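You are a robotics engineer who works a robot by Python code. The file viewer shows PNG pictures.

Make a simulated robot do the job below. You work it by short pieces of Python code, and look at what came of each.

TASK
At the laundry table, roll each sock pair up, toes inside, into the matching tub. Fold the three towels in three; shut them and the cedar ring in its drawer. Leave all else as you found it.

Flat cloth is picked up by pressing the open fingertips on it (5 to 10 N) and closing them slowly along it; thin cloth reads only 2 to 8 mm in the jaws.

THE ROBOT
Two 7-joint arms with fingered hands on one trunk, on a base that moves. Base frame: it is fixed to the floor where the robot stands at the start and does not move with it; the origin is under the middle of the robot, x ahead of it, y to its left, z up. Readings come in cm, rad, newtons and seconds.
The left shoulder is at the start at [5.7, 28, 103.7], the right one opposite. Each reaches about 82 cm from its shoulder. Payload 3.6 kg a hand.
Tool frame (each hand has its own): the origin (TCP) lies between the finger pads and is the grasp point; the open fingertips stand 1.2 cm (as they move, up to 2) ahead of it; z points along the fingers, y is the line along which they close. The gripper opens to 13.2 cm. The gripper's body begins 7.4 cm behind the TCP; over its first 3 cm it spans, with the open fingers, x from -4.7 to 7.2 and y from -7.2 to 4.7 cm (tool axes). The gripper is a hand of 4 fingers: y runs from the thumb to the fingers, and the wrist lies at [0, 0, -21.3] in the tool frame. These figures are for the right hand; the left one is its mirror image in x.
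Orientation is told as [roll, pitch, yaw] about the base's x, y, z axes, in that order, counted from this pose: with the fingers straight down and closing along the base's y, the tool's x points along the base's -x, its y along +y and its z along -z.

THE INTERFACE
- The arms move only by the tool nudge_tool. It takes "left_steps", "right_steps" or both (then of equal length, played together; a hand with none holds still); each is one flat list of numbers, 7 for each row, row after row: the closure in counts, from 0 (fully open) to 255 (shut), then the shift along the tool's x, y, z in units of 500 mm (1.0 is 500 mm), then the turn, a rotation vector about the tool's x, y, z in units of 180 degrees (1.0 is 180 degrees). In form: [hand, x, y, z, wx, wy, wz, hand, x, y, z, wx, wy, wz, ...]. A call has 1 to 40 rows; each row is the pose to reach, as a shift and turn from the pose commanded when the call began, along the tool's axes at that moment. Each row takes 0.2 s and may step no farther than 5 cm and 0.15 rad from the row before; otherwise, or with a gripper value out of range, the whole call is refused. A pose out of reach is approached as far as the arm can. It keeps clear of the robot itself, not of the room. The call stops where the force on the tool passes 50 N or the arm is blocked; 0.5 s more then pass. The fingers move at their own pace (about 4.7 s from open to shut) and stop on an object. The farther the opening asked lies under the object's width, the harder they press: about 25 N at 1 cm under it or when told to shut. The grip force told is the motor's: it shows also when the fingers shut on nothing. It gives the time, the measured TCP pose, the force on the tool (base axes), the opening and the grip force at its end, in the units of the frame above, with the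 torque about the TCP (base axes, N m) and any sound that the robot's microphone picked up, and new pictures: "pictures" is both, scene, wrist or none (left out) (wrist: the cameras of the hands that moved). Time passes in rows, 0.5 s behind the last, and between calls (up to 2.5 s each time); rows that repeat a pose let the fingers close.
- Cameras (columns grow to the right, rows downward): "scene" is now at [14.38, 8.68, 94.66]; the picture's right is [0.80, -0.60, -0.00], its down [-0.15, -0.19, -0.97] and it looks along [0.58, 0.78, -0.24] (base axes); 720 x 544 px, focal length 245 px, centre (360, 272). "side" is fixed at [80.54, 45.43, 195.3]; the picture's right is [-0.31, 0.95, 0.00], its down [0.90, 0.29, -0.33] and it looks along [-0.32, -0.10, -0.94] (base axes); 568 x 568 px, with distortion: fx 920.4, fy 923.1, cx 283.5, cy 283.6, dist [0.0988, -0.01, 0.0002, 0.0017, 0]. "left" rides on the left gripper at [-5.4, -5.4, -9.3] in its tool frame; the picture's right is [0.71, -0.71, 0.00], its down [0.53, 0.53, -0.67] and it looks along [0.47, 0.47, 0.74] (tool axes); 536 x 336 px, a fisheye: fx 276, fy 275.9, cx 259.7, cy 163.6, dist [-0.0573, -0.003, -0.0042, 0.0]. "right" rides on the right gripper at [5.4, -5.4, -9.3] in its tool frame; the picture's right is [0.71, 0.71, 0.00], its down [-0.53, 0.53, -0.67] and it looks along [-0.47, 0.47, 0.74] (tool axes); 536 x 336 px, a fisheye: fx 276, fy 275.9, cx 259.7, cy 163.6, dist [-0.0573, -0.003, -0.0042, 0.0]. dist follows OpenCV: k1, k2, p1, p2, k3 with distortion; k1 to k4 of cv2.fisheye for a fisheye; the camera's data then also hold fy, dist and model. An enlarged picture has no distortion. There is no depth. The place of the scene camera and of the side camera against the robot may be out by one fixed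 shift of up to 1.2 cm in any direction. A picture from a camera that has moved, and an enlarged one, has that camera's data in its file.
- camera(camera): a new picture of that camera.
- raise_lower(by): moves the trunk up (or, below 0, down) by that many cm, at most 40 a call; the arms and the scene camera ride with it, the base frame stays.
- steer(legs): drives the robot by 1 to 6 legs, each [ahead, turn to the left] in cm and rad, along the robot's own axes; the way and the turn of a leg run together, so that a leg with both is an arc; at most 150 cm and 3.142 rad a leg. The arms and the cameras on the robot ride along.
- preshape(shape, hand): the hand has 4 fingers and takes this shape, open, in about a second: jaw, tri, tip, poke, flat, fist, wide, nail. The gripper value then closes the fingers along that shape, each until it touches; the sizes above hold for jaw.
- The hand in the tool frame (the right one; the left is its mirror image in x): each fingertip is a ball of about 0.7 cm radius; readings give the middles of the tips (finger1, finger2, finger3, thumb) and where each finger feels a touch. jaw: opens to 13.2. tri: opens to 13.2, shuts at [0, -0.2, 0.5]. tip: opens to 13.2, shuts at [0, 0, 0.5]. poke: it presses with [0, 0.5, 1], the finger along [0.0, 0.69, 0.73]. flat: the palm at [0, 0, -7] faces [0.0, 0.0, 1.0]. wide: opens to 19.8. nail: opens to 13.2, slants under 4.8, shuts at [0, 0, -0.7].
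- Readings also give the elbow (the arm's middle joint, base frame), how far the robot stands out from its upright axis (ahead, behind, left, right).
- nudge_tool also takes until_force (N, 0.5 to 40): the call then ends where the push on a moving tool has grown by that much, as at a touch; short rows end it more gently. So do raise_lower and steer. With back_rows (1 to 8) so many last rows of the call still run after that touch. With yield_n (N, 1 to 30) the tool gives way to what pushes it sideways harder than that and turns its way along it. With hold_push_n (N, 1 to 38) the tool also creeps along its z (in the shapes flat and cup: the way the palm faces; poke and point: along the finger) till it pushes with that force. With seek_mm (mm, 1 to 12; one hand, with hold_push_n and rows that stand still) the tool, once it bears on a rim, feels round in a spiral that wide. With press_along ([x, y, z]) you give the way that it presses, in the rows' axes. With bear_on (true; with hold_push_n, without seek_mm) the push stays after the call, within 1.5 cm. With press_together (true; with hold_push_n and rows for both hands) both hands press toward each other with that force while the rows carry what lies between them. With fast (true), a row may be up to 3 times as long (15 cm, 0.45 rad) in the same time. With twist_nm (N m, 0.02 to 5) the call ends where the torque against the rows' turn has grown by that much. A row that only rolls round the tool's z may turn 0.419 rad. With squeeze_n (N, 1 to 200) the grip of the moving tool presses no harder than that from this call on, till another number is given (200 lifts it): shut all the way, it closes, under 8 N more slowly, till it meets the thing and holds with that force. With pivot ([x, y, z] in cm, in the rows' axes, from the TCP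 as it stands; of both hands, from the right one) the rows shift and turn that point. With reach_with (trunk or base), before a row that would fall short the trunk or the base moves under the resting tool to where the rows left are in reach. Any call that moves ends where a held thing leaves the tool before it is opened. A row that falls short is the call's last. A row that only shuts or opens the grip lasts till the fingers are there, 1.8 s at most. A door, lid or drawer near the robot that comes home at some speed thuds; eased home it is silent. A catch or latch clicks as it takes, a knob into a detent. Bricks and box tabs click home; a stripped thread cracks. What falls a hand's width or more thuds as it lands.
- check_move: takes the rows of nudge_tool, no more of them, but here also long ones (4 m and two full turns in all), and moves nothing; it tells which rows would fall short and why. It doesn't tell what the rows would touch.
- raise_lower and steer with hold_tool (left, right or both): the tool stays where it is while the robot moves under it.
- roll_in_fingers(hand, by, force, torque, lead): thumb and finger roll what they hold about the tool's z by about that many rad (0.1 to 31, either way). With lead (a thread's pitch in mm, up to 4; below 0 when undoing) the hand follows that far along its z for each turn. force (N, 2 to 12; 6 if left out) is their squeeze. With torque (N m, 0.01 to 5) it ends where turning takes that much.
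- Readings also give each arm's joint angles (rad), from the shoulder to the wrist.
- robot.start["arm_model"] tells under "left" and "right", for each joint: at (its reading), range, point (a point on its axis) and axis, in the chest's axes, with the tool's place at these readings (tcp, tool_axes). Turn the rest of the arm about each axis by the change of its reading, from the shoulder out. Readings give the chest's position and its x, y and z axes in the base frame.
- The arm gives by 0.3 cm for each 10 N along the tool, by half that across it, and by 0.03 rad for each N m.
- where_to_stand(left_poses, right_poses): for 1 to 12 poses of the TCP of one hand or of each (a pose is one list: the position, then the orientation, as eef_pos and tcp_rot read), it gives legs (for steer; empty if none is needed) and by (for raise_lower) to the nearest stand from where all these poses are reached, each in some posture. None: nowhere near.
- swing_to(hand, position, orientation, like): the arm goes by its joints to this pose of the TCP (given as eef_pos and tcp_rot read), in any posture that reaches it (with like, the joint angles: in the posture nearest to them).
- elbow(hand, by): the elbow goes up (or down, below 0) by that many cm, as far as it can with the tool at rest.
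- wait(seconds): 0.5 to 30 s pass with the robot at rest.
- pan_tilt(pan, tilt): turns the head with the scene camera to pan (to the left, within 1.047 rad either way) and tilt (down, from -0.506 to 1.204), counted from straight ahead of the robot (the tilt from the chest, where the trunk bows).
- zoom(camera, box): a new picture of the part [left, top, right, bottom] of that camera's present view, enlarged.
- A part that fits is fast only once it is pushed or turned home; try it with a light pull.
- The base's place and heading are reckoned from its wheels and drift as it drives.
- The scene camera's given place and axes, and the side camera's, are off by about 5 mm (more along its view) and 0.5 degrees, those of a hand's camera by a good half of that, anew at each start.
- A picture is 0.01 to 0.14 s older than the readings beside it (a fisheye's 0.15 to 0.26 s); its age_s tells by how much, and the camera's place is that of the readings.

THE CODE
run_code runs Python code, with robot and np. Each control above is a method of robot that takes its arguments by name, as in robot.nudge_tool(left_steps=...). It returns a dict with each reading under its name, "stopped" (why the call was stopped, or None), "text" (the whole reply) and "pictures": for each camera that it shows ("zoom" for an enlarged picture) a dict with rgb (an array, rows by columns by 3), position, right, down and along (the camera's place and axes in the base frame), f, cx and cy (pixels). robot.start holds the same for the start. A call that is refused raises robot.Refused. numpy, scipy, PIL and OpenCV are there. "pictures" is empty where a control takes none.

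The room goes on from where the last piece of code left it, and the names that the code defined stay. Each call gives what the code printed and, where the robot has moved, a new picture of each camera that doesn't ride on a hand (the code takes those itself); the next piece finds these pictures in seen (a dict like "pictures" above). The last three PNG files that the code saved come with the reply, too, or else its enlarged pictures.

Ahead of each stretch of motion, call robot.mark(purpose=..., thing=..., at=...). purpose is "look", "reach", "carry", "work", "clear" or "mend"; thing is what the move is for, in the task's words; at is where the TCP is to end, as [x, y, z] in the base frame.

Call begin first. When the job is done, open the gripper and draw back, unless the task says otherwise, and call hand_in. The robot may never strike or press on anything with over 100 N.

Request:
begin()

```text
The code runs in /workdir/runs/start0.
clock: 0.0
left_eef_pos: [32.15, 40.04, 97.69]
left_tcp_rot: [-0.002, 0.001, 0.007]
left_wrist_force: [0.0, 0.0, 0.0]
left_torque: [0.0, 0.0, 0.0]
left_opening: 13.18
left_finger_force: 0.0
left_shape: jaw
left_fingertips: [[-7.32, 0.03, 0.43], [0.01, 7.31, 0.44], [7.31, 0.05, 0.54], [-0.07, -7.3, 0.5]]
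left_joint angles: [1.033, 1.857, -0.531, 2.183, -1.096, 1.714, -0.817]
left_elbow: [9.58, 57.4, 113.69]
right_eef_pos: [35.22, 1.21, 90.81]
right_tcp_rot: [-0.004, 0.002, 0.007]
right_wrist_force: [0.0, 0.0, 0.0]
right_torque: [0.0, 0.0, 0.0]
right_opening: 13.18
right_finger_force: 0.2
right_shape: jaw
right_fingertips: [[7.25, 0.01, 0.45], [0.03, 7.18, 0.44], [-7.21, 0.0, 0.47], [0.05, -7.26, 0.49]]
right_joint angles: [1.651, 0.394, -1.044, 1.81, 1.641, -1.792, 0.175]
right_elbow: [37.39, -26.9, 105.91]
trunk travel left (down, up): [-30.7, 36.9]
robot x, y, heading: [-0.02, 0.27, -0.003]
stands out: [44.0, 25.0, 65.0, 35.0]
chest position: [1.99, 0.02, 102.92]
chest axes: [[0.9958, -0.0001, -0.0914], [0.0001, 1.0, -0.0001], [0.0914, 0.0001, 0.9958]]
head pan, tilt: [0.927, 0.246]
at 0 s; pictures: scene, side
```

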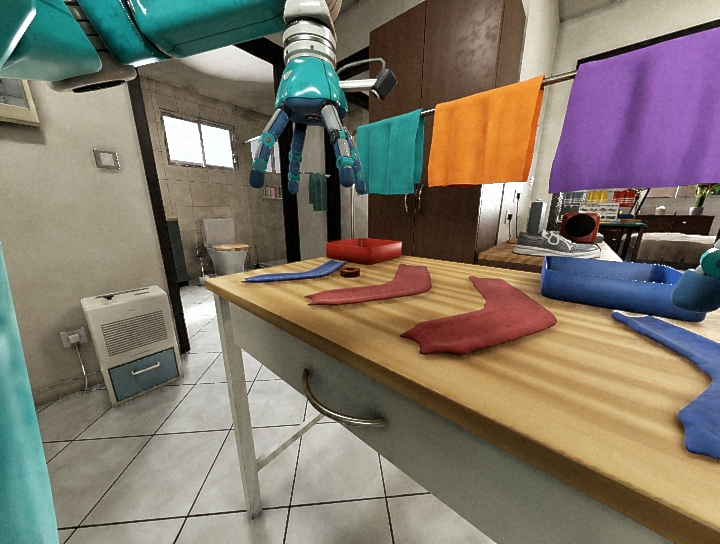

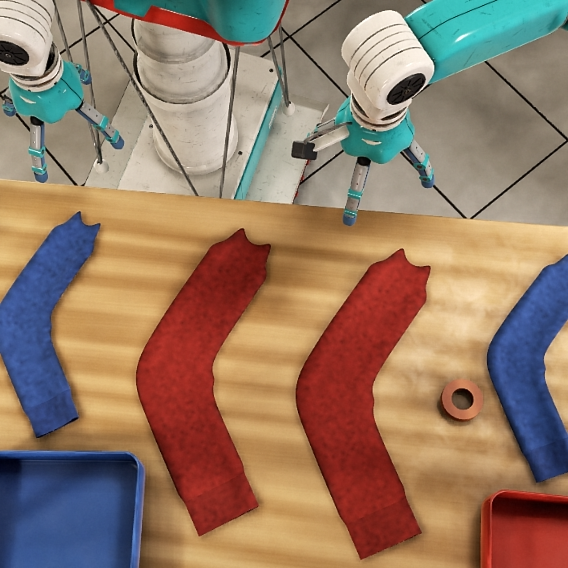

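```python
import numpy as np, json
for k,v in robot.start.items():
    if k not in ('pictures','text'):
        print(k, v)
for k,v in robot.start['pictures'].items():
    print(k, {a:(b if a!='rgb' else b.shape) for a,b in v.items()})
print([m for m in dir(robot) if not m.startswith('_')])
```

```text
stopped None
clock 0.0
left_eef_pos [32.15, 40.04, 97.69]
left_tcp_rot [-0.002, 0.001, 0.007]
left_wrist_force [0.0, 0.0, 0.0]
left_torque [0.0, 0.0, 0.0]
left_opening 13.18
left_finger_force 0.0
left_shape jaw
left_fingertips [[-7.32, 0.03, 0.43], [0.01, 7.31, 0.44], [7.31, 0.05, 0.54], [-0.07, -7.3, 0.5]]
left_joint angles [1.033, 1.857, -0.531, 2.183, -1.096, 1.714, -0.817]
left_elbow [9.58, 57.4, 113.69]
right_eef_pos [35.22, 1.21, 90.81]
right_tcp_rot [-0.004, 0.002, 0.007]
right_wrist_force [0.0, 0.0, 0.0]
right_torque [0.0, 0.0, 0.0]
right_opening 13.18
right_finger_force 0.2
right_shape jaw
right_fingertips [[7.25, 0.01, 0.45], [0.03, 7.18, 0.44], [-7.21, 0.0, 0.47], [0.05, -7.26, 0.49]]
right_joint angles [1.651, 0.394, -1.044, 1.81, 1.641, -1.792, 0.175]
right_elbow [37.39, -26.9, 105.91]
trunk travel left (down, up) [-30.7, 36.9]
robot x, y, heading [-0.02, 0.27, -0.003]
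stands out [44.0, 25.0, 65.0, 35.0]
chest position [1.99, 0.02, 102.92]
chest axes [[0.9958, -0.0001, -0.0914], [0.0001, 1.0, -0.0001], [0.0914, 0.0001, 0.9958]]
head pan, tilt [0.927, 0.246]
arm_model {'left': {'at': [1.03376, 1.85633, -0.53145, 2.18323, -1.09607, 1.71461, -0.81594], 'range': [[-1.15192, 2.96706], [-0.40143, 2.56563], [-2.56563, 2.56563], [0.03491, 2.51327], [-2.86234, 2.86234], [-2.00713, 2.00713], [-3.00197, 3.00197]], 'point': [[1.9, 21.45, 0.15], [3.63, 27.96, 1.09], [3.74, 36.93, 3.79], [6.57, 57.4, 11.42], [14.6, 53.24, 14.81], [28.51, 40.07, 18.91], [29.0, 40.06, 13.43]], 'axis': [[0.0002, -0.9553, -0.2956], [0.5109, -0.254, 0.8213], [-0.0122, -0.9574, -0.2885], [0.4822, 0.2471, -0.8405], [-0.7098, 0.6725, -0.2095], [0.6771, 0.7334, 0.0603], [-0.0904, 0.0016, 0.9959]], 'slides': [False, False, False, False, False, False, False], 'tcp': [30.43, 40.03, -2.29], 'tool_axes': [[-0.9959, -0.0074, -0.0904], [-0.0072, 1.0, -0.0023], [0.0904, -0.0016, -0.9959]]}, 'right': {'at': [1.65056, 0.39427, -1.04388, 1.80956, 1.64131, -1.7928, 0.17541], 'range': [[-1.15192, 2.96706], [-0.40143, 2.56563], [-2.56563, 2.56563], [0.03491, 2.51327], [-2.86234, 2.86234], [-2.00713, 2.00713], [-3.00197, 3.00197]], 'point': [[1.9, -21.46, 0.14], [3.91, -27.63, 2.22], [13.19, -28.25, 3.2], [34.99, -26.86, 6.15], [36.03, -17.53, 8.44], [32.2, 1.28, 12.35], [32.7, 1.25, 6.87]], 'axis': [[-0.0002, -0.9554, 0.2955], [0.0805, -0.2945, -0.9522], [0.9923, -0.0664, 0.1045], [-0.1169, -0.2248, 0.9674], [-0.1951, 0.9603, 0.1996], [0.9796, 0.1809, 0.0876], [0.0898, -0.004, -0.996]], 'slides': [False, False, False, False, False, False, False], 'tcp': [34.12, 1.19, -8.85], 'tool_axes': [[-0.9959, -0.0065, -0.0898], [-0.0061, 1.0, -0.0046], [0.0898, -0.004, -0.996]]}}
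scene {'position': array([14.38,  8.68, 94.66]), 'right': array([ 7.998e-01, -6.002e-01, -6.000e-04]), 'down': array([-0.1469, -0.1947, -0.9698]), 'along': array([ 0.582 ,  0.7758, -0.2439]), 'f': 244.9, 'cx': 360.0, 'cy': 272.0, 'age_s': 0.032, 'rgb': (544, 720, 3)}
right {'position': array([ 29.87,  -4.2 , 100.1 ]), 'right': array([-0.7112,  0.703 , -0.0013]), 'down': array([0.5243, 0.5318, 0.6651]), 'along': array([ 0.4683,  0.4723, -0.7468]), 'f': 276.0, 'cx': 259.7, 'cy': 163.6, 'fy': 275.9, 'dist': array([-0.0573, -0.003 , -0.0042,  0.    ]), 'model': 'fisheye', 'age_s': 0.181, 'rgb': (336, 536, 3)}
left {'position': array([ 37.6 ,  34.74, 106.88]), 'right': array([-0.7023, -0.7119,  0.0021]), 'down': array([-0.5285,  0.5234,  0.6684]), 'along': array([-0.477 ,  0.4683, -0.7438]), 'f': 276.0, 'cx': 259.7, 'cy': 163.6, 'fy': 275.9, 'dist': array([-0.0573, -0.003 , -0.0042,  0.    ]), 'model': 'fisheye', 'age_s': 0.186, 'rgb': (336, 536, 3)}
side {'position': array([ 80.54,  45.43, 195.3 ]), 'right': array([-0.3109,  0.9504,  0.    ]), 'down': array([ 0.8963,  0.2932, -0.3328]), 'along': array([-0.3163, -0.1035, -0.943 ]), 'f': 920.4, 'cx': 283.5, 'cy': 283.6, 'fy': 923.1, 'dist': array([ 0.0988, -0.01  ,  0.0002,  0.0017,  0.    ]), 'model': 'radial', 'age_s': 0.084, 'rgb': (568, 568, 3)}
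['Refused', 'start']
at 0 s; pictures: none, as the robot has not moved
```

```python
import cv2, os
from PIL import Image
def save(p,name,scale=1):
    im=p['rgb'] if isinstance(p,dict) else p
    if scale!=1: im=cv2.resize(im,None,fx=scale,fy=scale,interpolation=cv2.INTER_CUBIC)
    Image.fromarray(im).save(name)
def cam(c):
    r=robot.camera(camera=c); return r['pictures'][c]
def zoom(c,box):
    r=robot.zoom(camera=c,box=box); return r['pictures']['zoom']
P0={c:cam(c) for c in ['scene','side','left','right']}
save(P0['left'],'l.png',2);save(P0['right'],'r.png',2);save(P0['scene'],'s.png',2)
print(os.getcwd())
```

```text
/workdir/runs/start0
at 0 s; pictures: l.png, r.png, s.png
```

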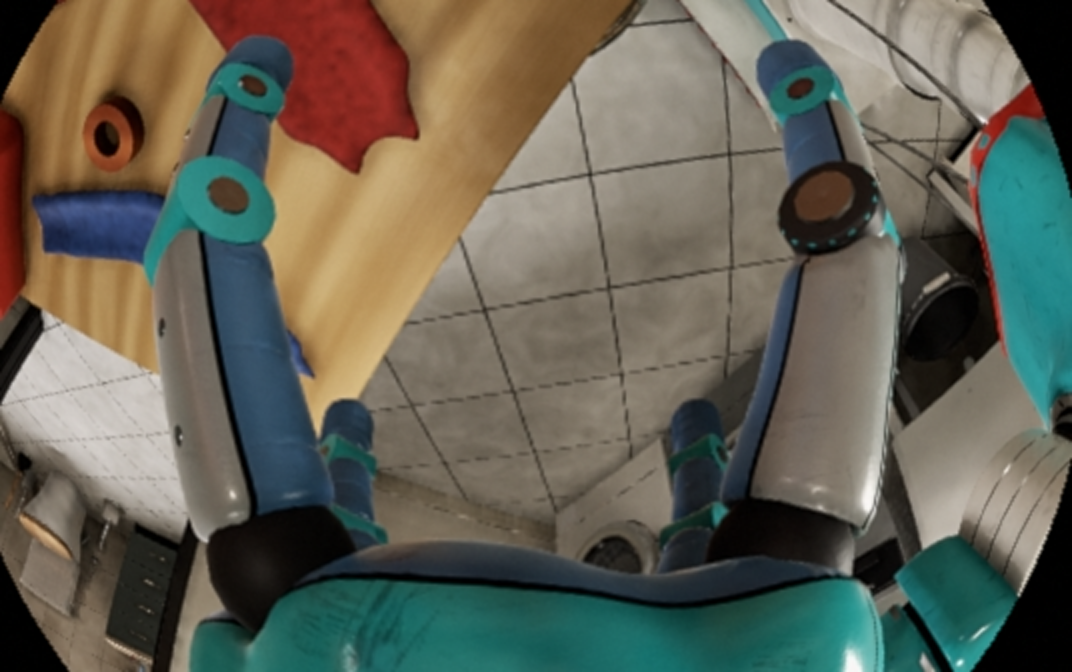

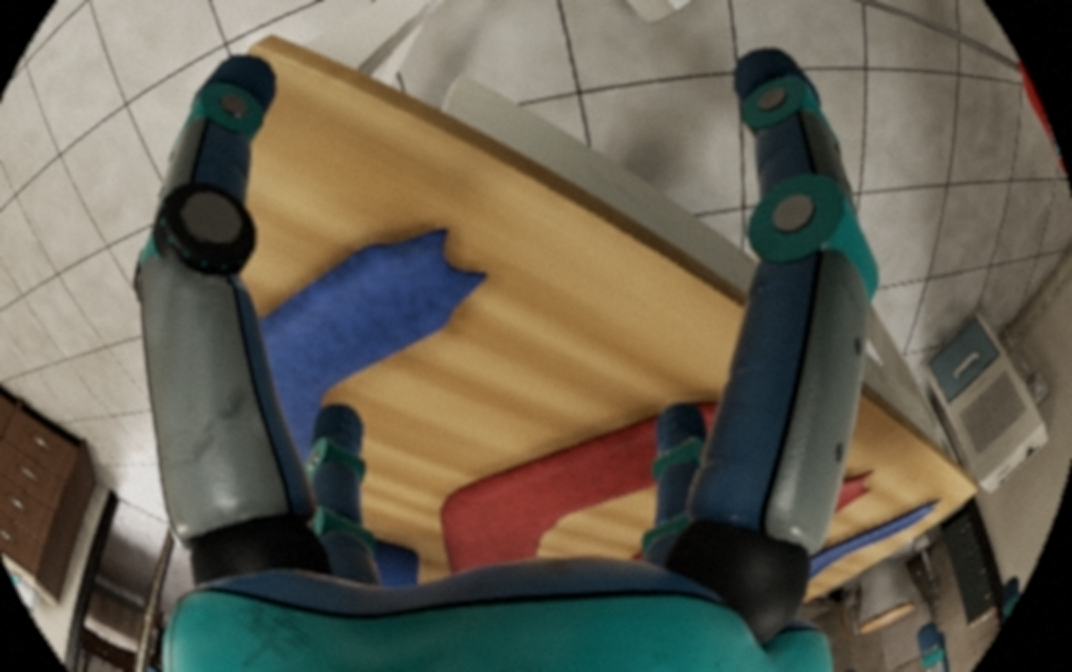

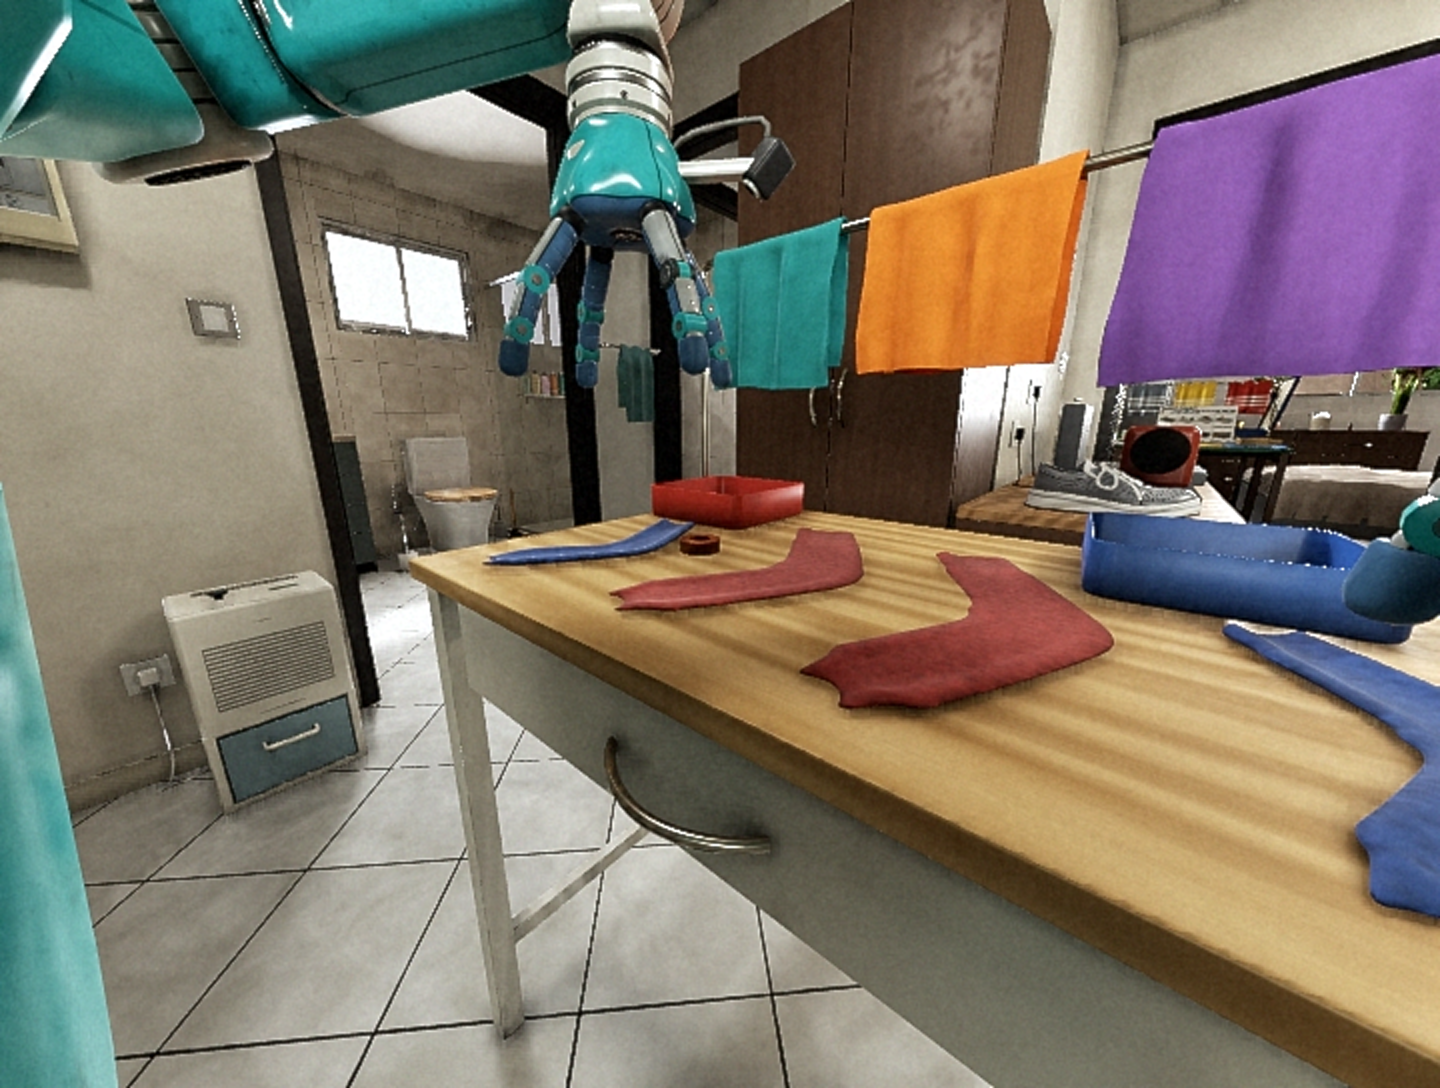

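```python
from scipy.spatial.transform import Rotation as Rot
np.set_printoptions(precision=2,suppress=True,linewidth=160)
def ray(p,u,v):
    f=p['f'];fy=p.get('fy',f)
    m=p.get('model')
    K=np.array([[f,0,p['cx']],[0,fy,p['cy']],[0,0,1.]])
    pt=np.array([[[u,v]]],float)
    if m=='fisheye':
        xd=(u-p['cx'])/f; yd=(v-p['cy'])/fy
        td=np.hypot(xd,yd); k=p['dist']; t=td
        for _ in range(30):
            g=t*(1+k[0]*t**2+k[1]*t**4+k[2]*t**6+k[3]*t**8)-td
            dg=1+3*k[0]*t**2+5*k[1]*t**4+7*k[2]*t**6+9*k[3]*t**8
            t-=g/dg
        s=np.sin(t)/td if td>1e-9 else 1
        d=xd*s*np.array(p['right'])+yd*s*np.array(p['down'])+np.cos(t)*np.array(p['along'])
        return d/np.linalg.norm(d)
    elif m=='radial': x,y=cv2.undistortPoints(pt,K,np.array(p['dist'],float))[0,0]
    else: x,y=(u-p['cx'])/f,(v-p['cy'])/fy
    d=x*np.array(p['right'])+y*np.array(p['down'])+np.array(p['along'])
    return d/np.linalg.norm(d)
def proj(p,X):
    X=np.atleast_2d(np.array(X,float))-p['position']
    c=np.stack([X@p['right'],X@p['down'],X@p['along']],1)
    f=p['f'];fy=p.get('fy',f);m=p.get('model')
    if m=='fisheye':
        r=np.hypot(c[:,0],c[:,1]);t=np.arctan2(r,c[:,2]);k=p['dist']
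        td=t*(1+k[0]*t**2+k[1]*t**4+k[2]*t**6+k[3]*t**8)
        x=c[:,0]/np.maximum(r,1e-9)*td;y=c[:,1]/np.maximum(r,1e-9)*td
    else:
        x=c[:,0]/c[:,2];y=c[:,1]/c[:,2]
        if m=='radial':
            k1,k2,p1,p2,k3=p['dist'];r2=x*x+y*y;s=1+k1*r2+k2*r2**2+k3*r2**3
            x,y=x*s+2*p1*x*y+p2*(r2+2*x*x),y*s+p1*(r2+2*y*y)+2*p2*x*y
    return np.stack([x*f+p['cx'],y*fy+p['cy']],1)
def onz(p,u,v,z):
    d=ray(p,u,v);o=np.array(p['position']);return o+d*(z-o[2])/d[2]
def onplane(p,u,v,p0,n):
    d=ray(p,u,v);o=np.array(p['position']);n=np.array(n,float);return o+d*((np.array(p0)-o)@n)/(d@n)
def tri(*obs):
    A=np.zeros((3,3));b=np.zeros(3)
    for p,u,v in obs:
        d=ray(p,u,v);M=np.eye(3)-np.outer(d,d);A+=M;b+=M@p['position']
    X=np.linalg.solve(A,b)
    res=[np.linalg.norm(np.cross(X-p['position'],ray(p,u,v))) for p,u,v in obs]
    return X,np.round(res,2)
S=P0['scene'];D=P0['side']
print(tri((S,419,353),(D,242,228)))
print(tri((S,401,336),(D,271,246)))
print(tri((S,349.5,269),(D,461,400)))
print(tri((S,308,304.5),(D,402,249)))
print(tri((S,305,297),(D,431,267)))
print(tri((S,687,451),(D,79,211)))
print(tri((S,678,416),(D,101,224)))
print(tri((S,470,277),(D,258,506)))
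print(tri((P0['right'],222,115),(D,79,211)),tri((P0['right'],243,137),(D,101,224)))
print(tri((P0['left'],178,86),(D,431,267)),tri((P0['left'],208,69),(D,402,249)))
save(D,'d.png',2)
z=zoom('scene',[300,100,660,372]);save(z,'z1.png')
z=zoom('scene',[200,280,560,544]);save(z,'z2.png')
```

```text
(array([35.32, 24.81, 78.43]), array([0.18, 0.18]))
(array([36.67, 29.25, 78.29]), array([0.02, 0.02]))
(array([49.35, 59.19, 79.92]), array([0.38, 0.38]))
(array([31.47, 46.47, 78.52]), array([0.17, 0.17]))
(array([32.8 , 50.84, 78.39]), array([0.08, 0.08]))
(array([40.34,  4.42, 79.19]), array([1.54, 1.54]))
(array([41.52,  6.64, 80.23]), array([0.05, 0.05]))
(array([70.01, 38.57, 78.99]), array([0.1, 0.1]))
(array([40.73,  2.66, 79.74]), array([0.4, 0.4])) (array([41.46,  5.95, 79.11]), array([0.49, 0.49]))
(array([34.31, 50.36, 80.2 ]), array([0.73, 0.73])) (array([33.34, 46.04, 81.22]), array([0.63, 0.63]))
at 0 s; pictures: d.png, z1.png, z2.png
```

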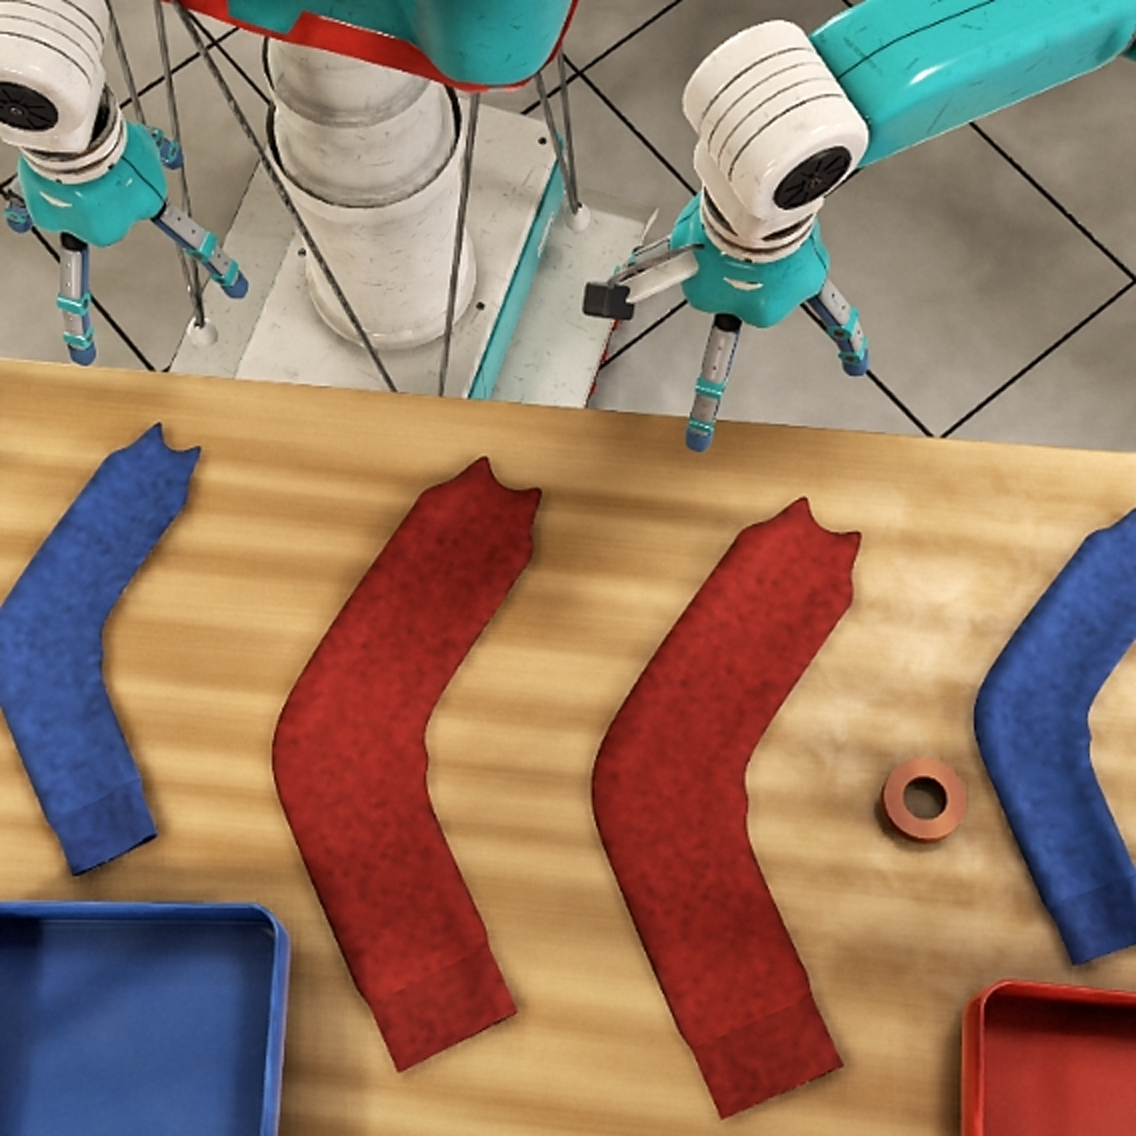

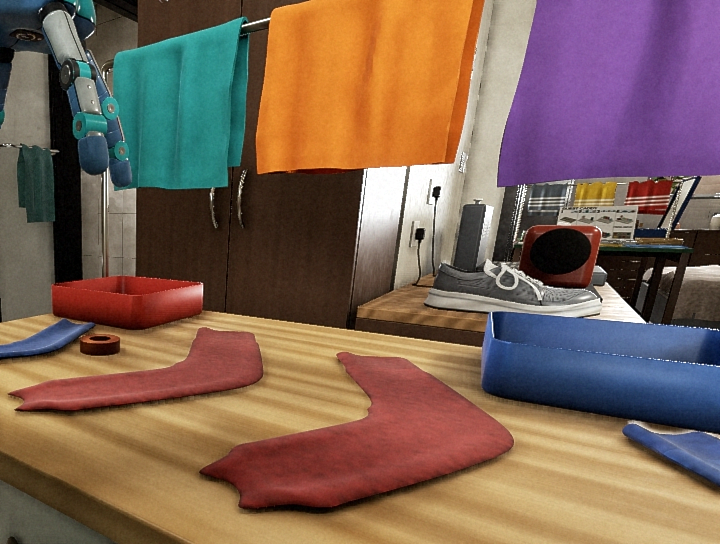

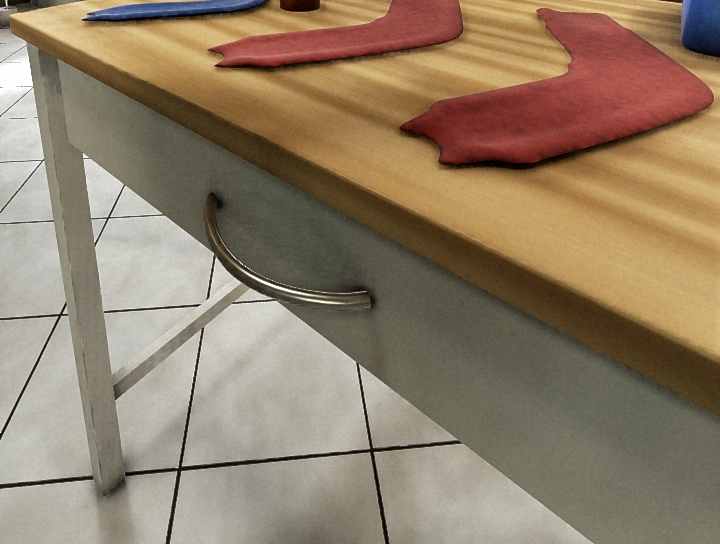

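```python
ZT=77.8
for uv in [(0,180),(284,203),(568,226)]: print(onz(D,*uv,ZT))
for uv in [(205,280),(720,497),(400,362)]: print(onz(S,*uv,ZT))
robot.mark(purpose="look",thing="laundry table",at=[35.2,1.2,90.8])
r=robot.pan_tilt(pan=0.1,tilt=0.15)
S1=r['pictures']['scene'];save(S1,'s1.png',2)
print({a:b for a,b in S1.items() if a!='rgb'})
```

```text
[38.9  -9.86 77.8 ]
[29.8 28.9 77.8]
[21.09 66.95 77.8 ]
[18.73 79.09 77.8 ]
[38.47  4.44 77.8 ]
[32.88 25.7  77.8 ]
{'position': array([18.63,  1.09, 95.68]), 'right': array([ 0.1 , -0.99,  0.  ]), 'down': array([-0.15, -0.02, -0.99]), 'along': array([ 0.98,  0.1 , -0.15]), 'f': 244.9, 'cx': 360.0, 'cy': 272.0, 'age_s': 0.047}
at 2 s; pictures: scene, side, s1.png
```

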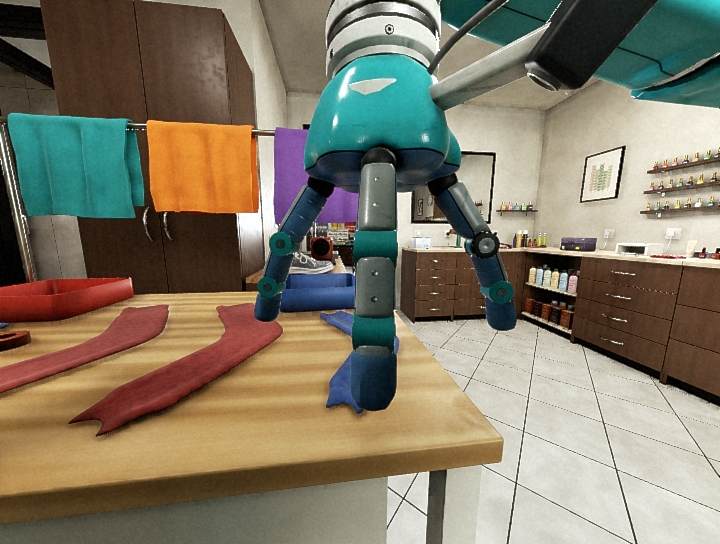

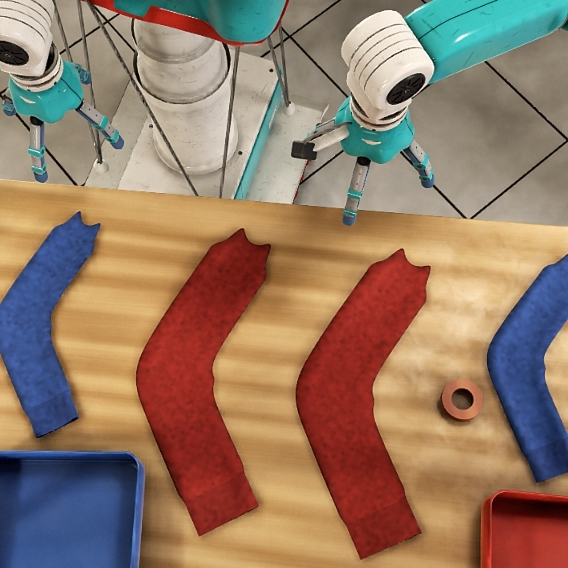

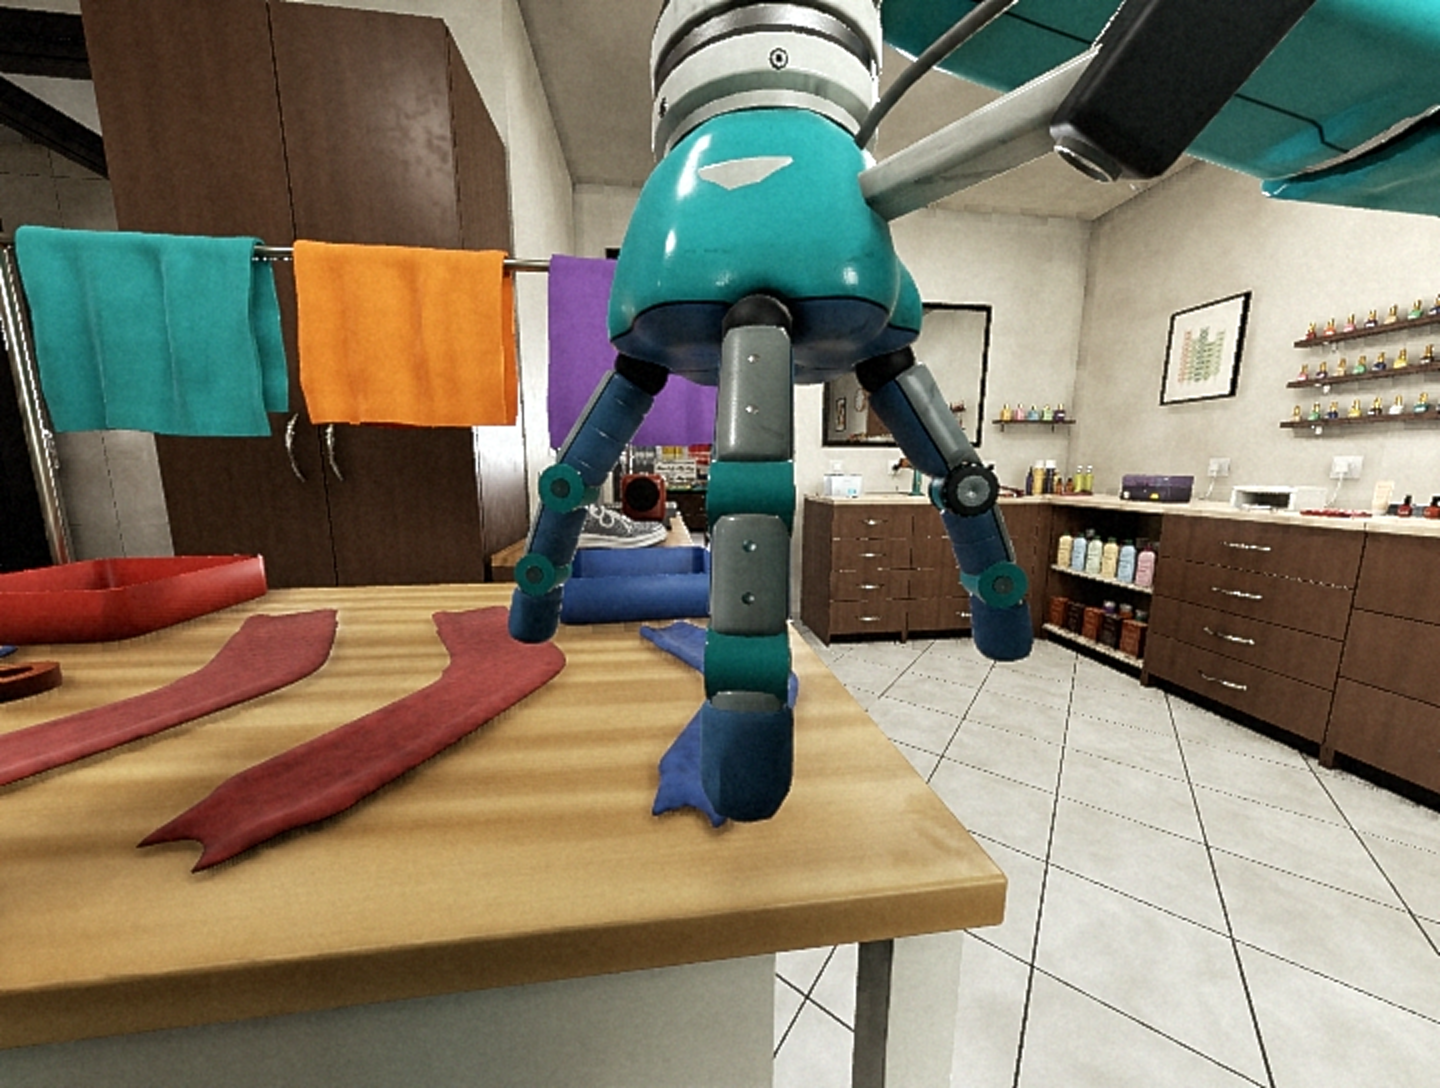

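```python
TH=np.arctan2(17.81,76.81)
U=np.array([np.cos(TH),np.sin(TH),0]);V=np.array([-np.sin(TH),np.cos(TH),0]);Z=np.array([0,0,1.])
O=np.array([29.8,28.9,0])
def T(X): X=np.array(X,float); return np.array([(X-O)@U,(X-O)@V,X[2]])
def B(t): return O+t[0]*U+t[1]*V+t[2]*Z
print(TH)
print('toe',tri((S1,70,422.5),(D,271,246)),tri((S1,96.5,435),(D,242,228)),tri((S1,327,406),(D,101,224)))
print('corner FR',T(onz(S1,503,439,ZT)),'BR',T(onz(S1,395,312,ZT)),'FL',T(onz(S,205,280,ZT)),'back',T(onz(S1,200,292,ZT)),T(onz(S,450,262,ZT)),T(onz(S,310,257,ZT)))
for n,a,b in [('or TL',(435,105),(147,120)),('or TR',(543,76),(252,125)),('or BL',(428,186),(155,212)),('or BR',(527,181),(253,212)),('teal TR',(421,109),(127,119)),('teal TL',(357,126),(9,113)),('teal BL',(366,194),(27,216)),('teal BR',(414,193),(135,218)),('pur TL',(578,64),(275,127)),('pur BL',(548,193),(275,222))]:
    X,res=tri((S,*a),(S1,*b));print(n,T(X),res)
def ortho(p,z,u0=-10,u1=70,v0=-50,v1=60,s=10):
    us=np.arange(u1,u0,-1/s);vs=np.arange(v1,v0,-1/s)
    uu,vv=np.meshgrid(us,vs,indexing='ij')
    X=O+uu[...,None]*U+vv[...,None]*V+z*Z
    Xf=X.reshape(-1,3)
    px=proj(p,Xf); bad=((Xf-p['position'])@p['along']<(0 if p.get('model')!='fisheye' else -5)); px[bad]=-100
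    px=px.reshape(*uu.shape,2).astype(np.float32)
    im=cv2.remap(p['rgb'],px[...,0],px[...,1],cv2.INTER_CUBIC)
    im=im.copy()
    for u in range(int(np.ceil(u0/5)*5),int(u1)+1,5):
        y=int((u1-u)*s)
        for v in range(int(np.ceil(v0/5)*5),int(v1)+1,5):
            x=int((v1-v)*s); cv2.drawMarker(im,(x,y),(255,255,255) if (u%10==0 and v%10==0) else (0,0,0),cv2.MARKER_CROSS,7,1)
        cv2.putText(im,str(u),(2,y+4),0,0.45,(255,255,0),1)
    for v in range(int(np.ceil(v0/5)*5),int(v1)+1,5):
        cv2.putText(im,str(v),(int((v1-v)*s)-8,12),0,0.45,(255,255,0),1)
    return im
save(ortho(D,78.3),'o1.png');save(ortho(S,78.0),'o2.png');save(ortho(S1,78.0),'o3.png')
```

```text
0.22784451480840093
toe (array([36.38, 29.52, 78.44]), array([0.39, 0.39])) (array([35.15, 24.99, 78.7 ]), array([0.47, 0.47])) (array([40.83,  6.41, 78.49]), array([0.31, 0.31]))
corner FR [  0.24 -39.54  77.8 ] BR [ 36.38 -39.64  77.8 ] FL [ 0.55 51.4  77.8 ] back [63.69 15.76 77.8 ] [61.72 12.59 77.8 ] [37.31 56.04 77.8 ]
or TL [ 47.36  14.95 120.84] [0. 0.]
or TR [ 46.09  -7.71 120.29] [0.17 0.17]
or BL [ 45.75  14.67 100.9 ] [0.15 0.15]
or BR [ 39.15  -8.66 100.27] [0.16 0.16]
teal TR [ 46.62  18.46 120.54] [0. 0.]
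teal TL [ 47.55  41.43 121.02] [0.16 0.16]
teal BL [28.69 22.49 98.52] [0.03 0.03]
teal BR [44.76 18.26 99.33] [0.02 0.02]
pur TL [ 45.67 -12.86 120.22] [0.08 0.08]
pur BL [ 45.47 -11.82  98.37] [0.28 0.28]
at 2 s; pictures: o1.png, o2.png, o3.png
```

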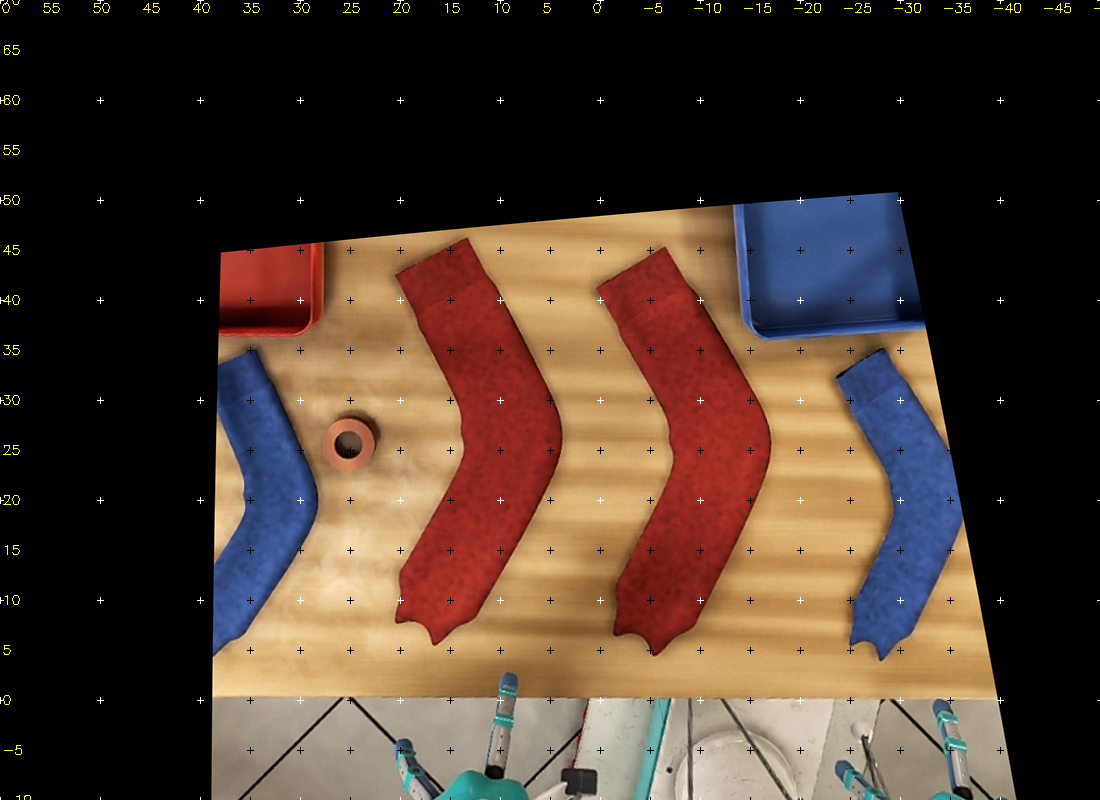

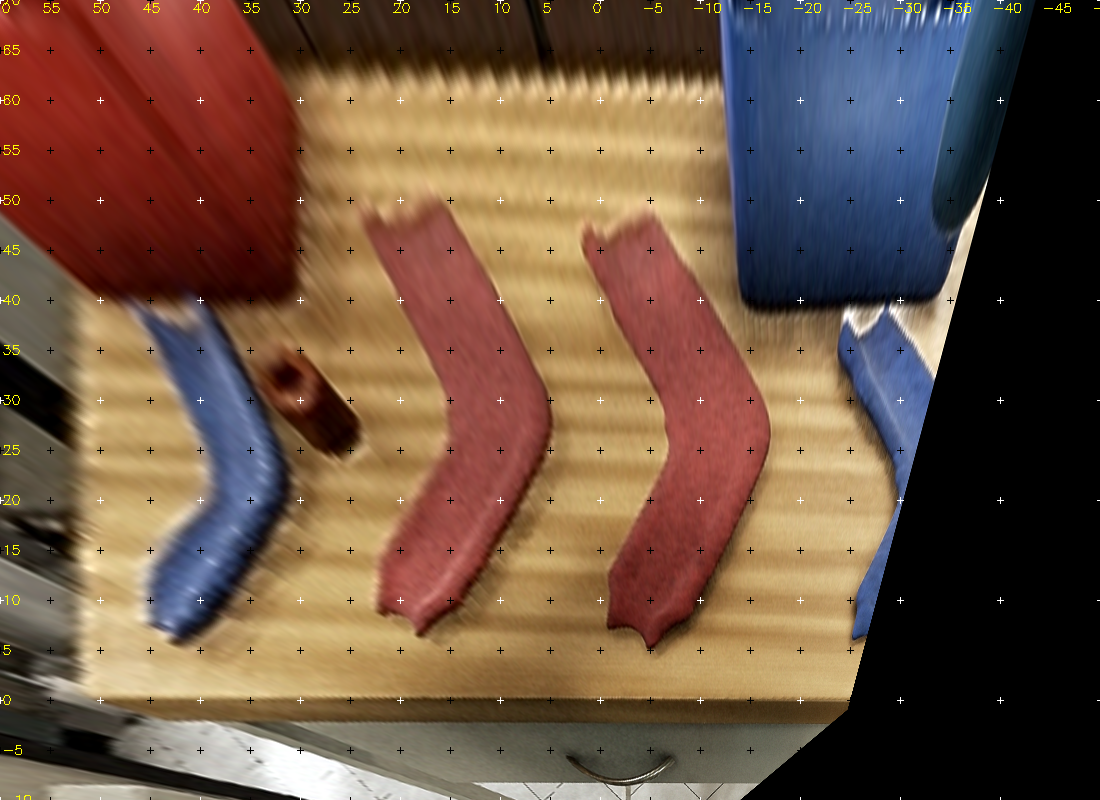

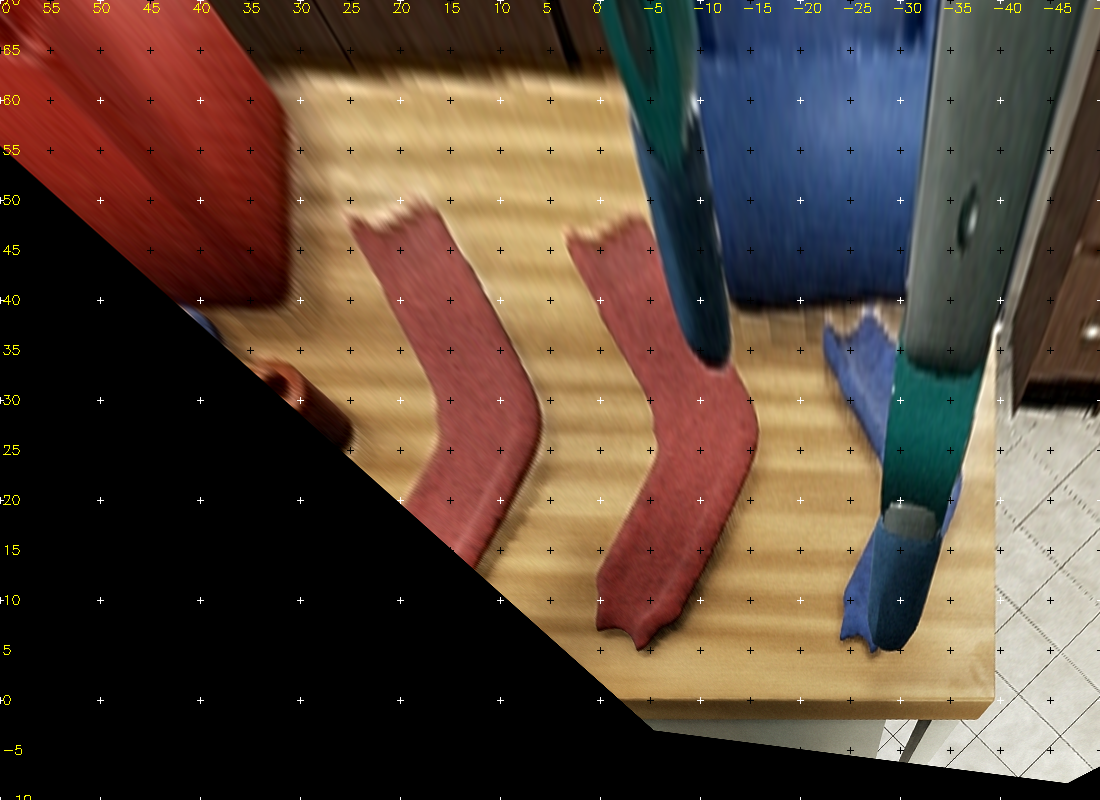

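```python
z=zoom('scene',[40,330,220,466]);save(z,'z1.png')
z=zoom('side',[180,210,320,350]);save(z,'z2.png')
z=zoom('scene',[0,90,300,316]);save(z,'z3.png')
```

```text
at 2 s; pictures: z1.png, z2.png, z3.png
```

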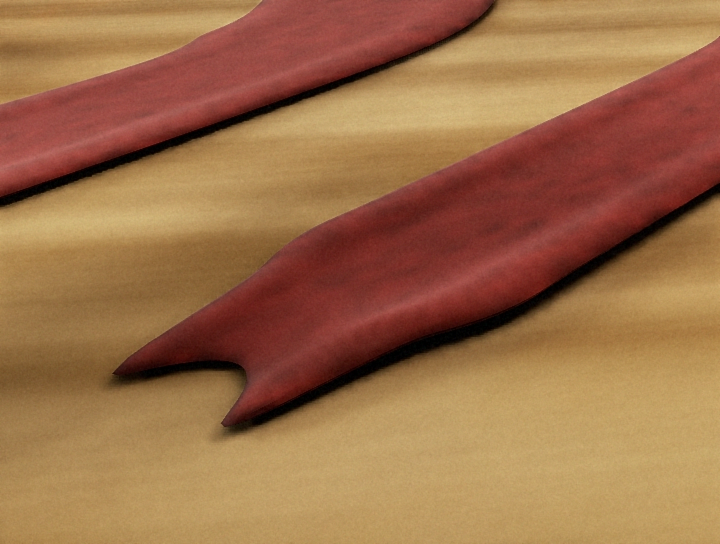

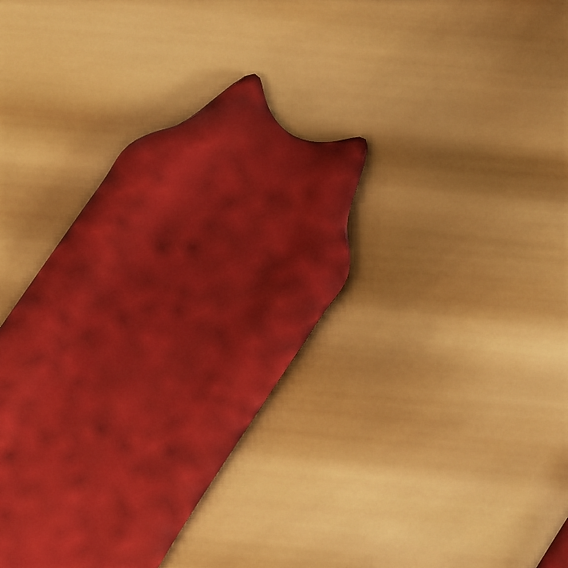

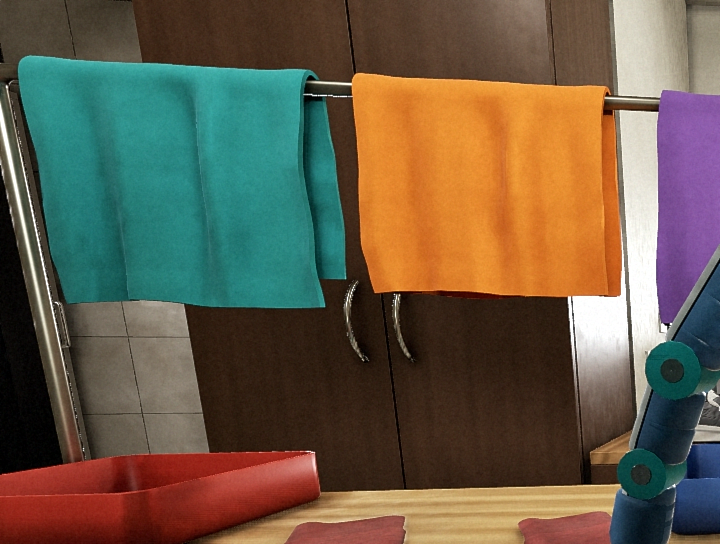

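```python
from scipy.optimize import least_squares
AM=robot.start['arm_model']
R0=np.diag([-1.,1,-1])
def rpy2R(r): return Rot.from_euler('xyz',r).as_matrix()@R0
def R2rpy(R): return Rot.from_matrix(R@R0).as_euler('xyz')
def rod(a,t):
    K=np.array([[0,-a[2],a[1]],[a[2],0,-a[0]],[-a[1],a[0],0]]);return np.eye(3)+np.sin(t)*K+(1-np.cos(t))*K@K
def fk(h,q,chest=None):
    m=AM[h];R=np.eye(3);t=np.zeros(3);pts=[]
    for i in range(7):
        a=np.array(m['axis'][i]);a=a/np.linalg.norm(a);p=np.array(m['point'][i])
        pts.append(R@p+t)
        Ri=rod(a,q[i]-m['at'][i]); t=R@(p-Ri@p)+t; R=R@Ri
    P=R@np.array(m['tcp'])+t; RR=R@np.array(m['tool_axes']).T
    pts=np.array(pts)
    if chest is not None:
        c,C=chest; P=c+C@P;RR=C@RR;pts=c+pts@C.T
    return P,RR,pts
last=dict(r)
def chest_of(r): return np.array(r['chest position']),np.array(r['chest axes']).T
for h in ['left','right']:
    P,RR,pts=fk(h,last[h+'_joint angles'],chest_of(last));print(P,R2rpy(RR),last[h+'_eef_pos'],last[h+'_tcp_rot']);print(pts)
def ik(h,P,R,chest,q0=None,n=1,w0=0.05):
    m=AM[h];lo,hi=np.array(m['range']).T;out=[]
    rng=np.random.default_rng(0)
    for k in range(n):
        qs=np.array(q0 if (k==0 and q0 is not None) else rng.uniform(lo,hi));qs=np.clip(qs,lo+0.03,hi-0.03)
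        def f(q):
            p,r_,_=fk(h,q,chest);return np.r_[p-P,20*Rot.from_matrix(r_@R.T).as_rotvec(),w0*(q-qs)]
        s=least_squares(f,qs,bounds=(lo+0.02,hi-0.02),max_nfev=60)
        out.append((np.linalg.norm(s.fun[:6]),s.x))
    out.sort(key=lambda a:round(a[0],1));return out
print(last['text'])
def tp(u,v,z,yaw=0,pitch=0): return list(B([u,v,z]))+[0,pitch,TH+yaw]
w=robot.where_to_stand(left_poses=[tp(40,14,79),tp(10,14,79),tp(40,-5,79,0,-0.4),tp(45,39,90,0,-0.5)],right_poses=[tp(10,-5,79),tp(10,14,79),tp(30,-28,79),tp(45,-24,90,0,-0.5)])
print(w['text'])
```

```text
[32.1  40.02 97.88] [-0.    0.    0.01] [32.14, 40.02, 97.7] [-0.002, 0.001, 0.007]
[[  3.9   21.47 102.89]
 [  5.71  27.98 103.67]
 [  6.08  36.95 106.34]
 [  9.62  57.42 113.67]
 [ 17.91  53.25 116.33]
 [ 32.12  40.07 119.17]
 [ 32.1   40.06 113.67]]
[35.18  1.19 91.  ] [-0.01  0.    0.01] [35.23, 1.2, 90.85] [-0.004, 0.003, 0.007]
[[  3.89 -21.44 102.89]
 [  6.08 -27.61 104.78]
 [ 15.41 -28.23 104.91]
 [ 37.39 -26.83 105.86]
 [ 38.65 -17.5  108.04]
 [ 35.22   1.31 112.28]
 [ 35.21   1.28 106.78]]
clock: 1.6
left_eef_pos: [32.14, 40.02, 97.7]
left_tcp_rot: [-0.002, 0.001, 0.007]
left_wrist_force: [-0.2, -0.1, -0.2]
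left_torque: [0.01, -0.02, 0.0]
left_opening: 13.18
left_finger_force: 0.0
left_shape: jaw
left_fingertips: [[-7.32, 0.03, 0.43], [0.01, 7.31, 0.44], [7.31, 0.05, 0.54], [-0.07, -7.3, 0.5]]
left_joint angles: [1.035, 1.855, -0.531, 2.183, -1.096, 1.716, -0.815]
left_elbow: [9.58, 57.4, 113.69]
right_eef_pos: [35.23, 1.2, 90.85]
right_tcp_rot: [-0.004, 0.003, 0.007]
right_wrist_force: [0.1, 0.0, 0.0]
right_torque: [0.0, 0.04, -0.01]
right_opening: 13.18
right_finger_force: 0.1
right_shape: jaw
right_fingertips: [[7.25, 0.01, 0.45], [0.03, 7.18, 0.44], [-7.21, 0.0, 0.47], [0.05, -7.26, 0.49]]
right_joint angles: [1.651, 0.394, -1.044, 1.808, 1.642, -1.794, 0.175]
right_elbow: [37.39, -26.9, 105.91]
trunk travel left (down, up): [-30.7, 36.9]
robot x, y, heading: [-0.02, 0.27, -0.003]
stands out: [44.0, 25.0, 65.0, 35.0]
chest position: [1.99, 0.02, 102.92]
chest axes: [[0.9958, -0.0001, -0.0914], [0.0001, 1.0, -0.0001], [0.0914, 0.0001, 0.9958]]
head pan, tilt: [0.101, 0.152]
legs: [[0.0, 1.19], [40.39, 0.0], [0.0, -1.19]]
by: 0.0
at 2 s; pictures: scene, side
```

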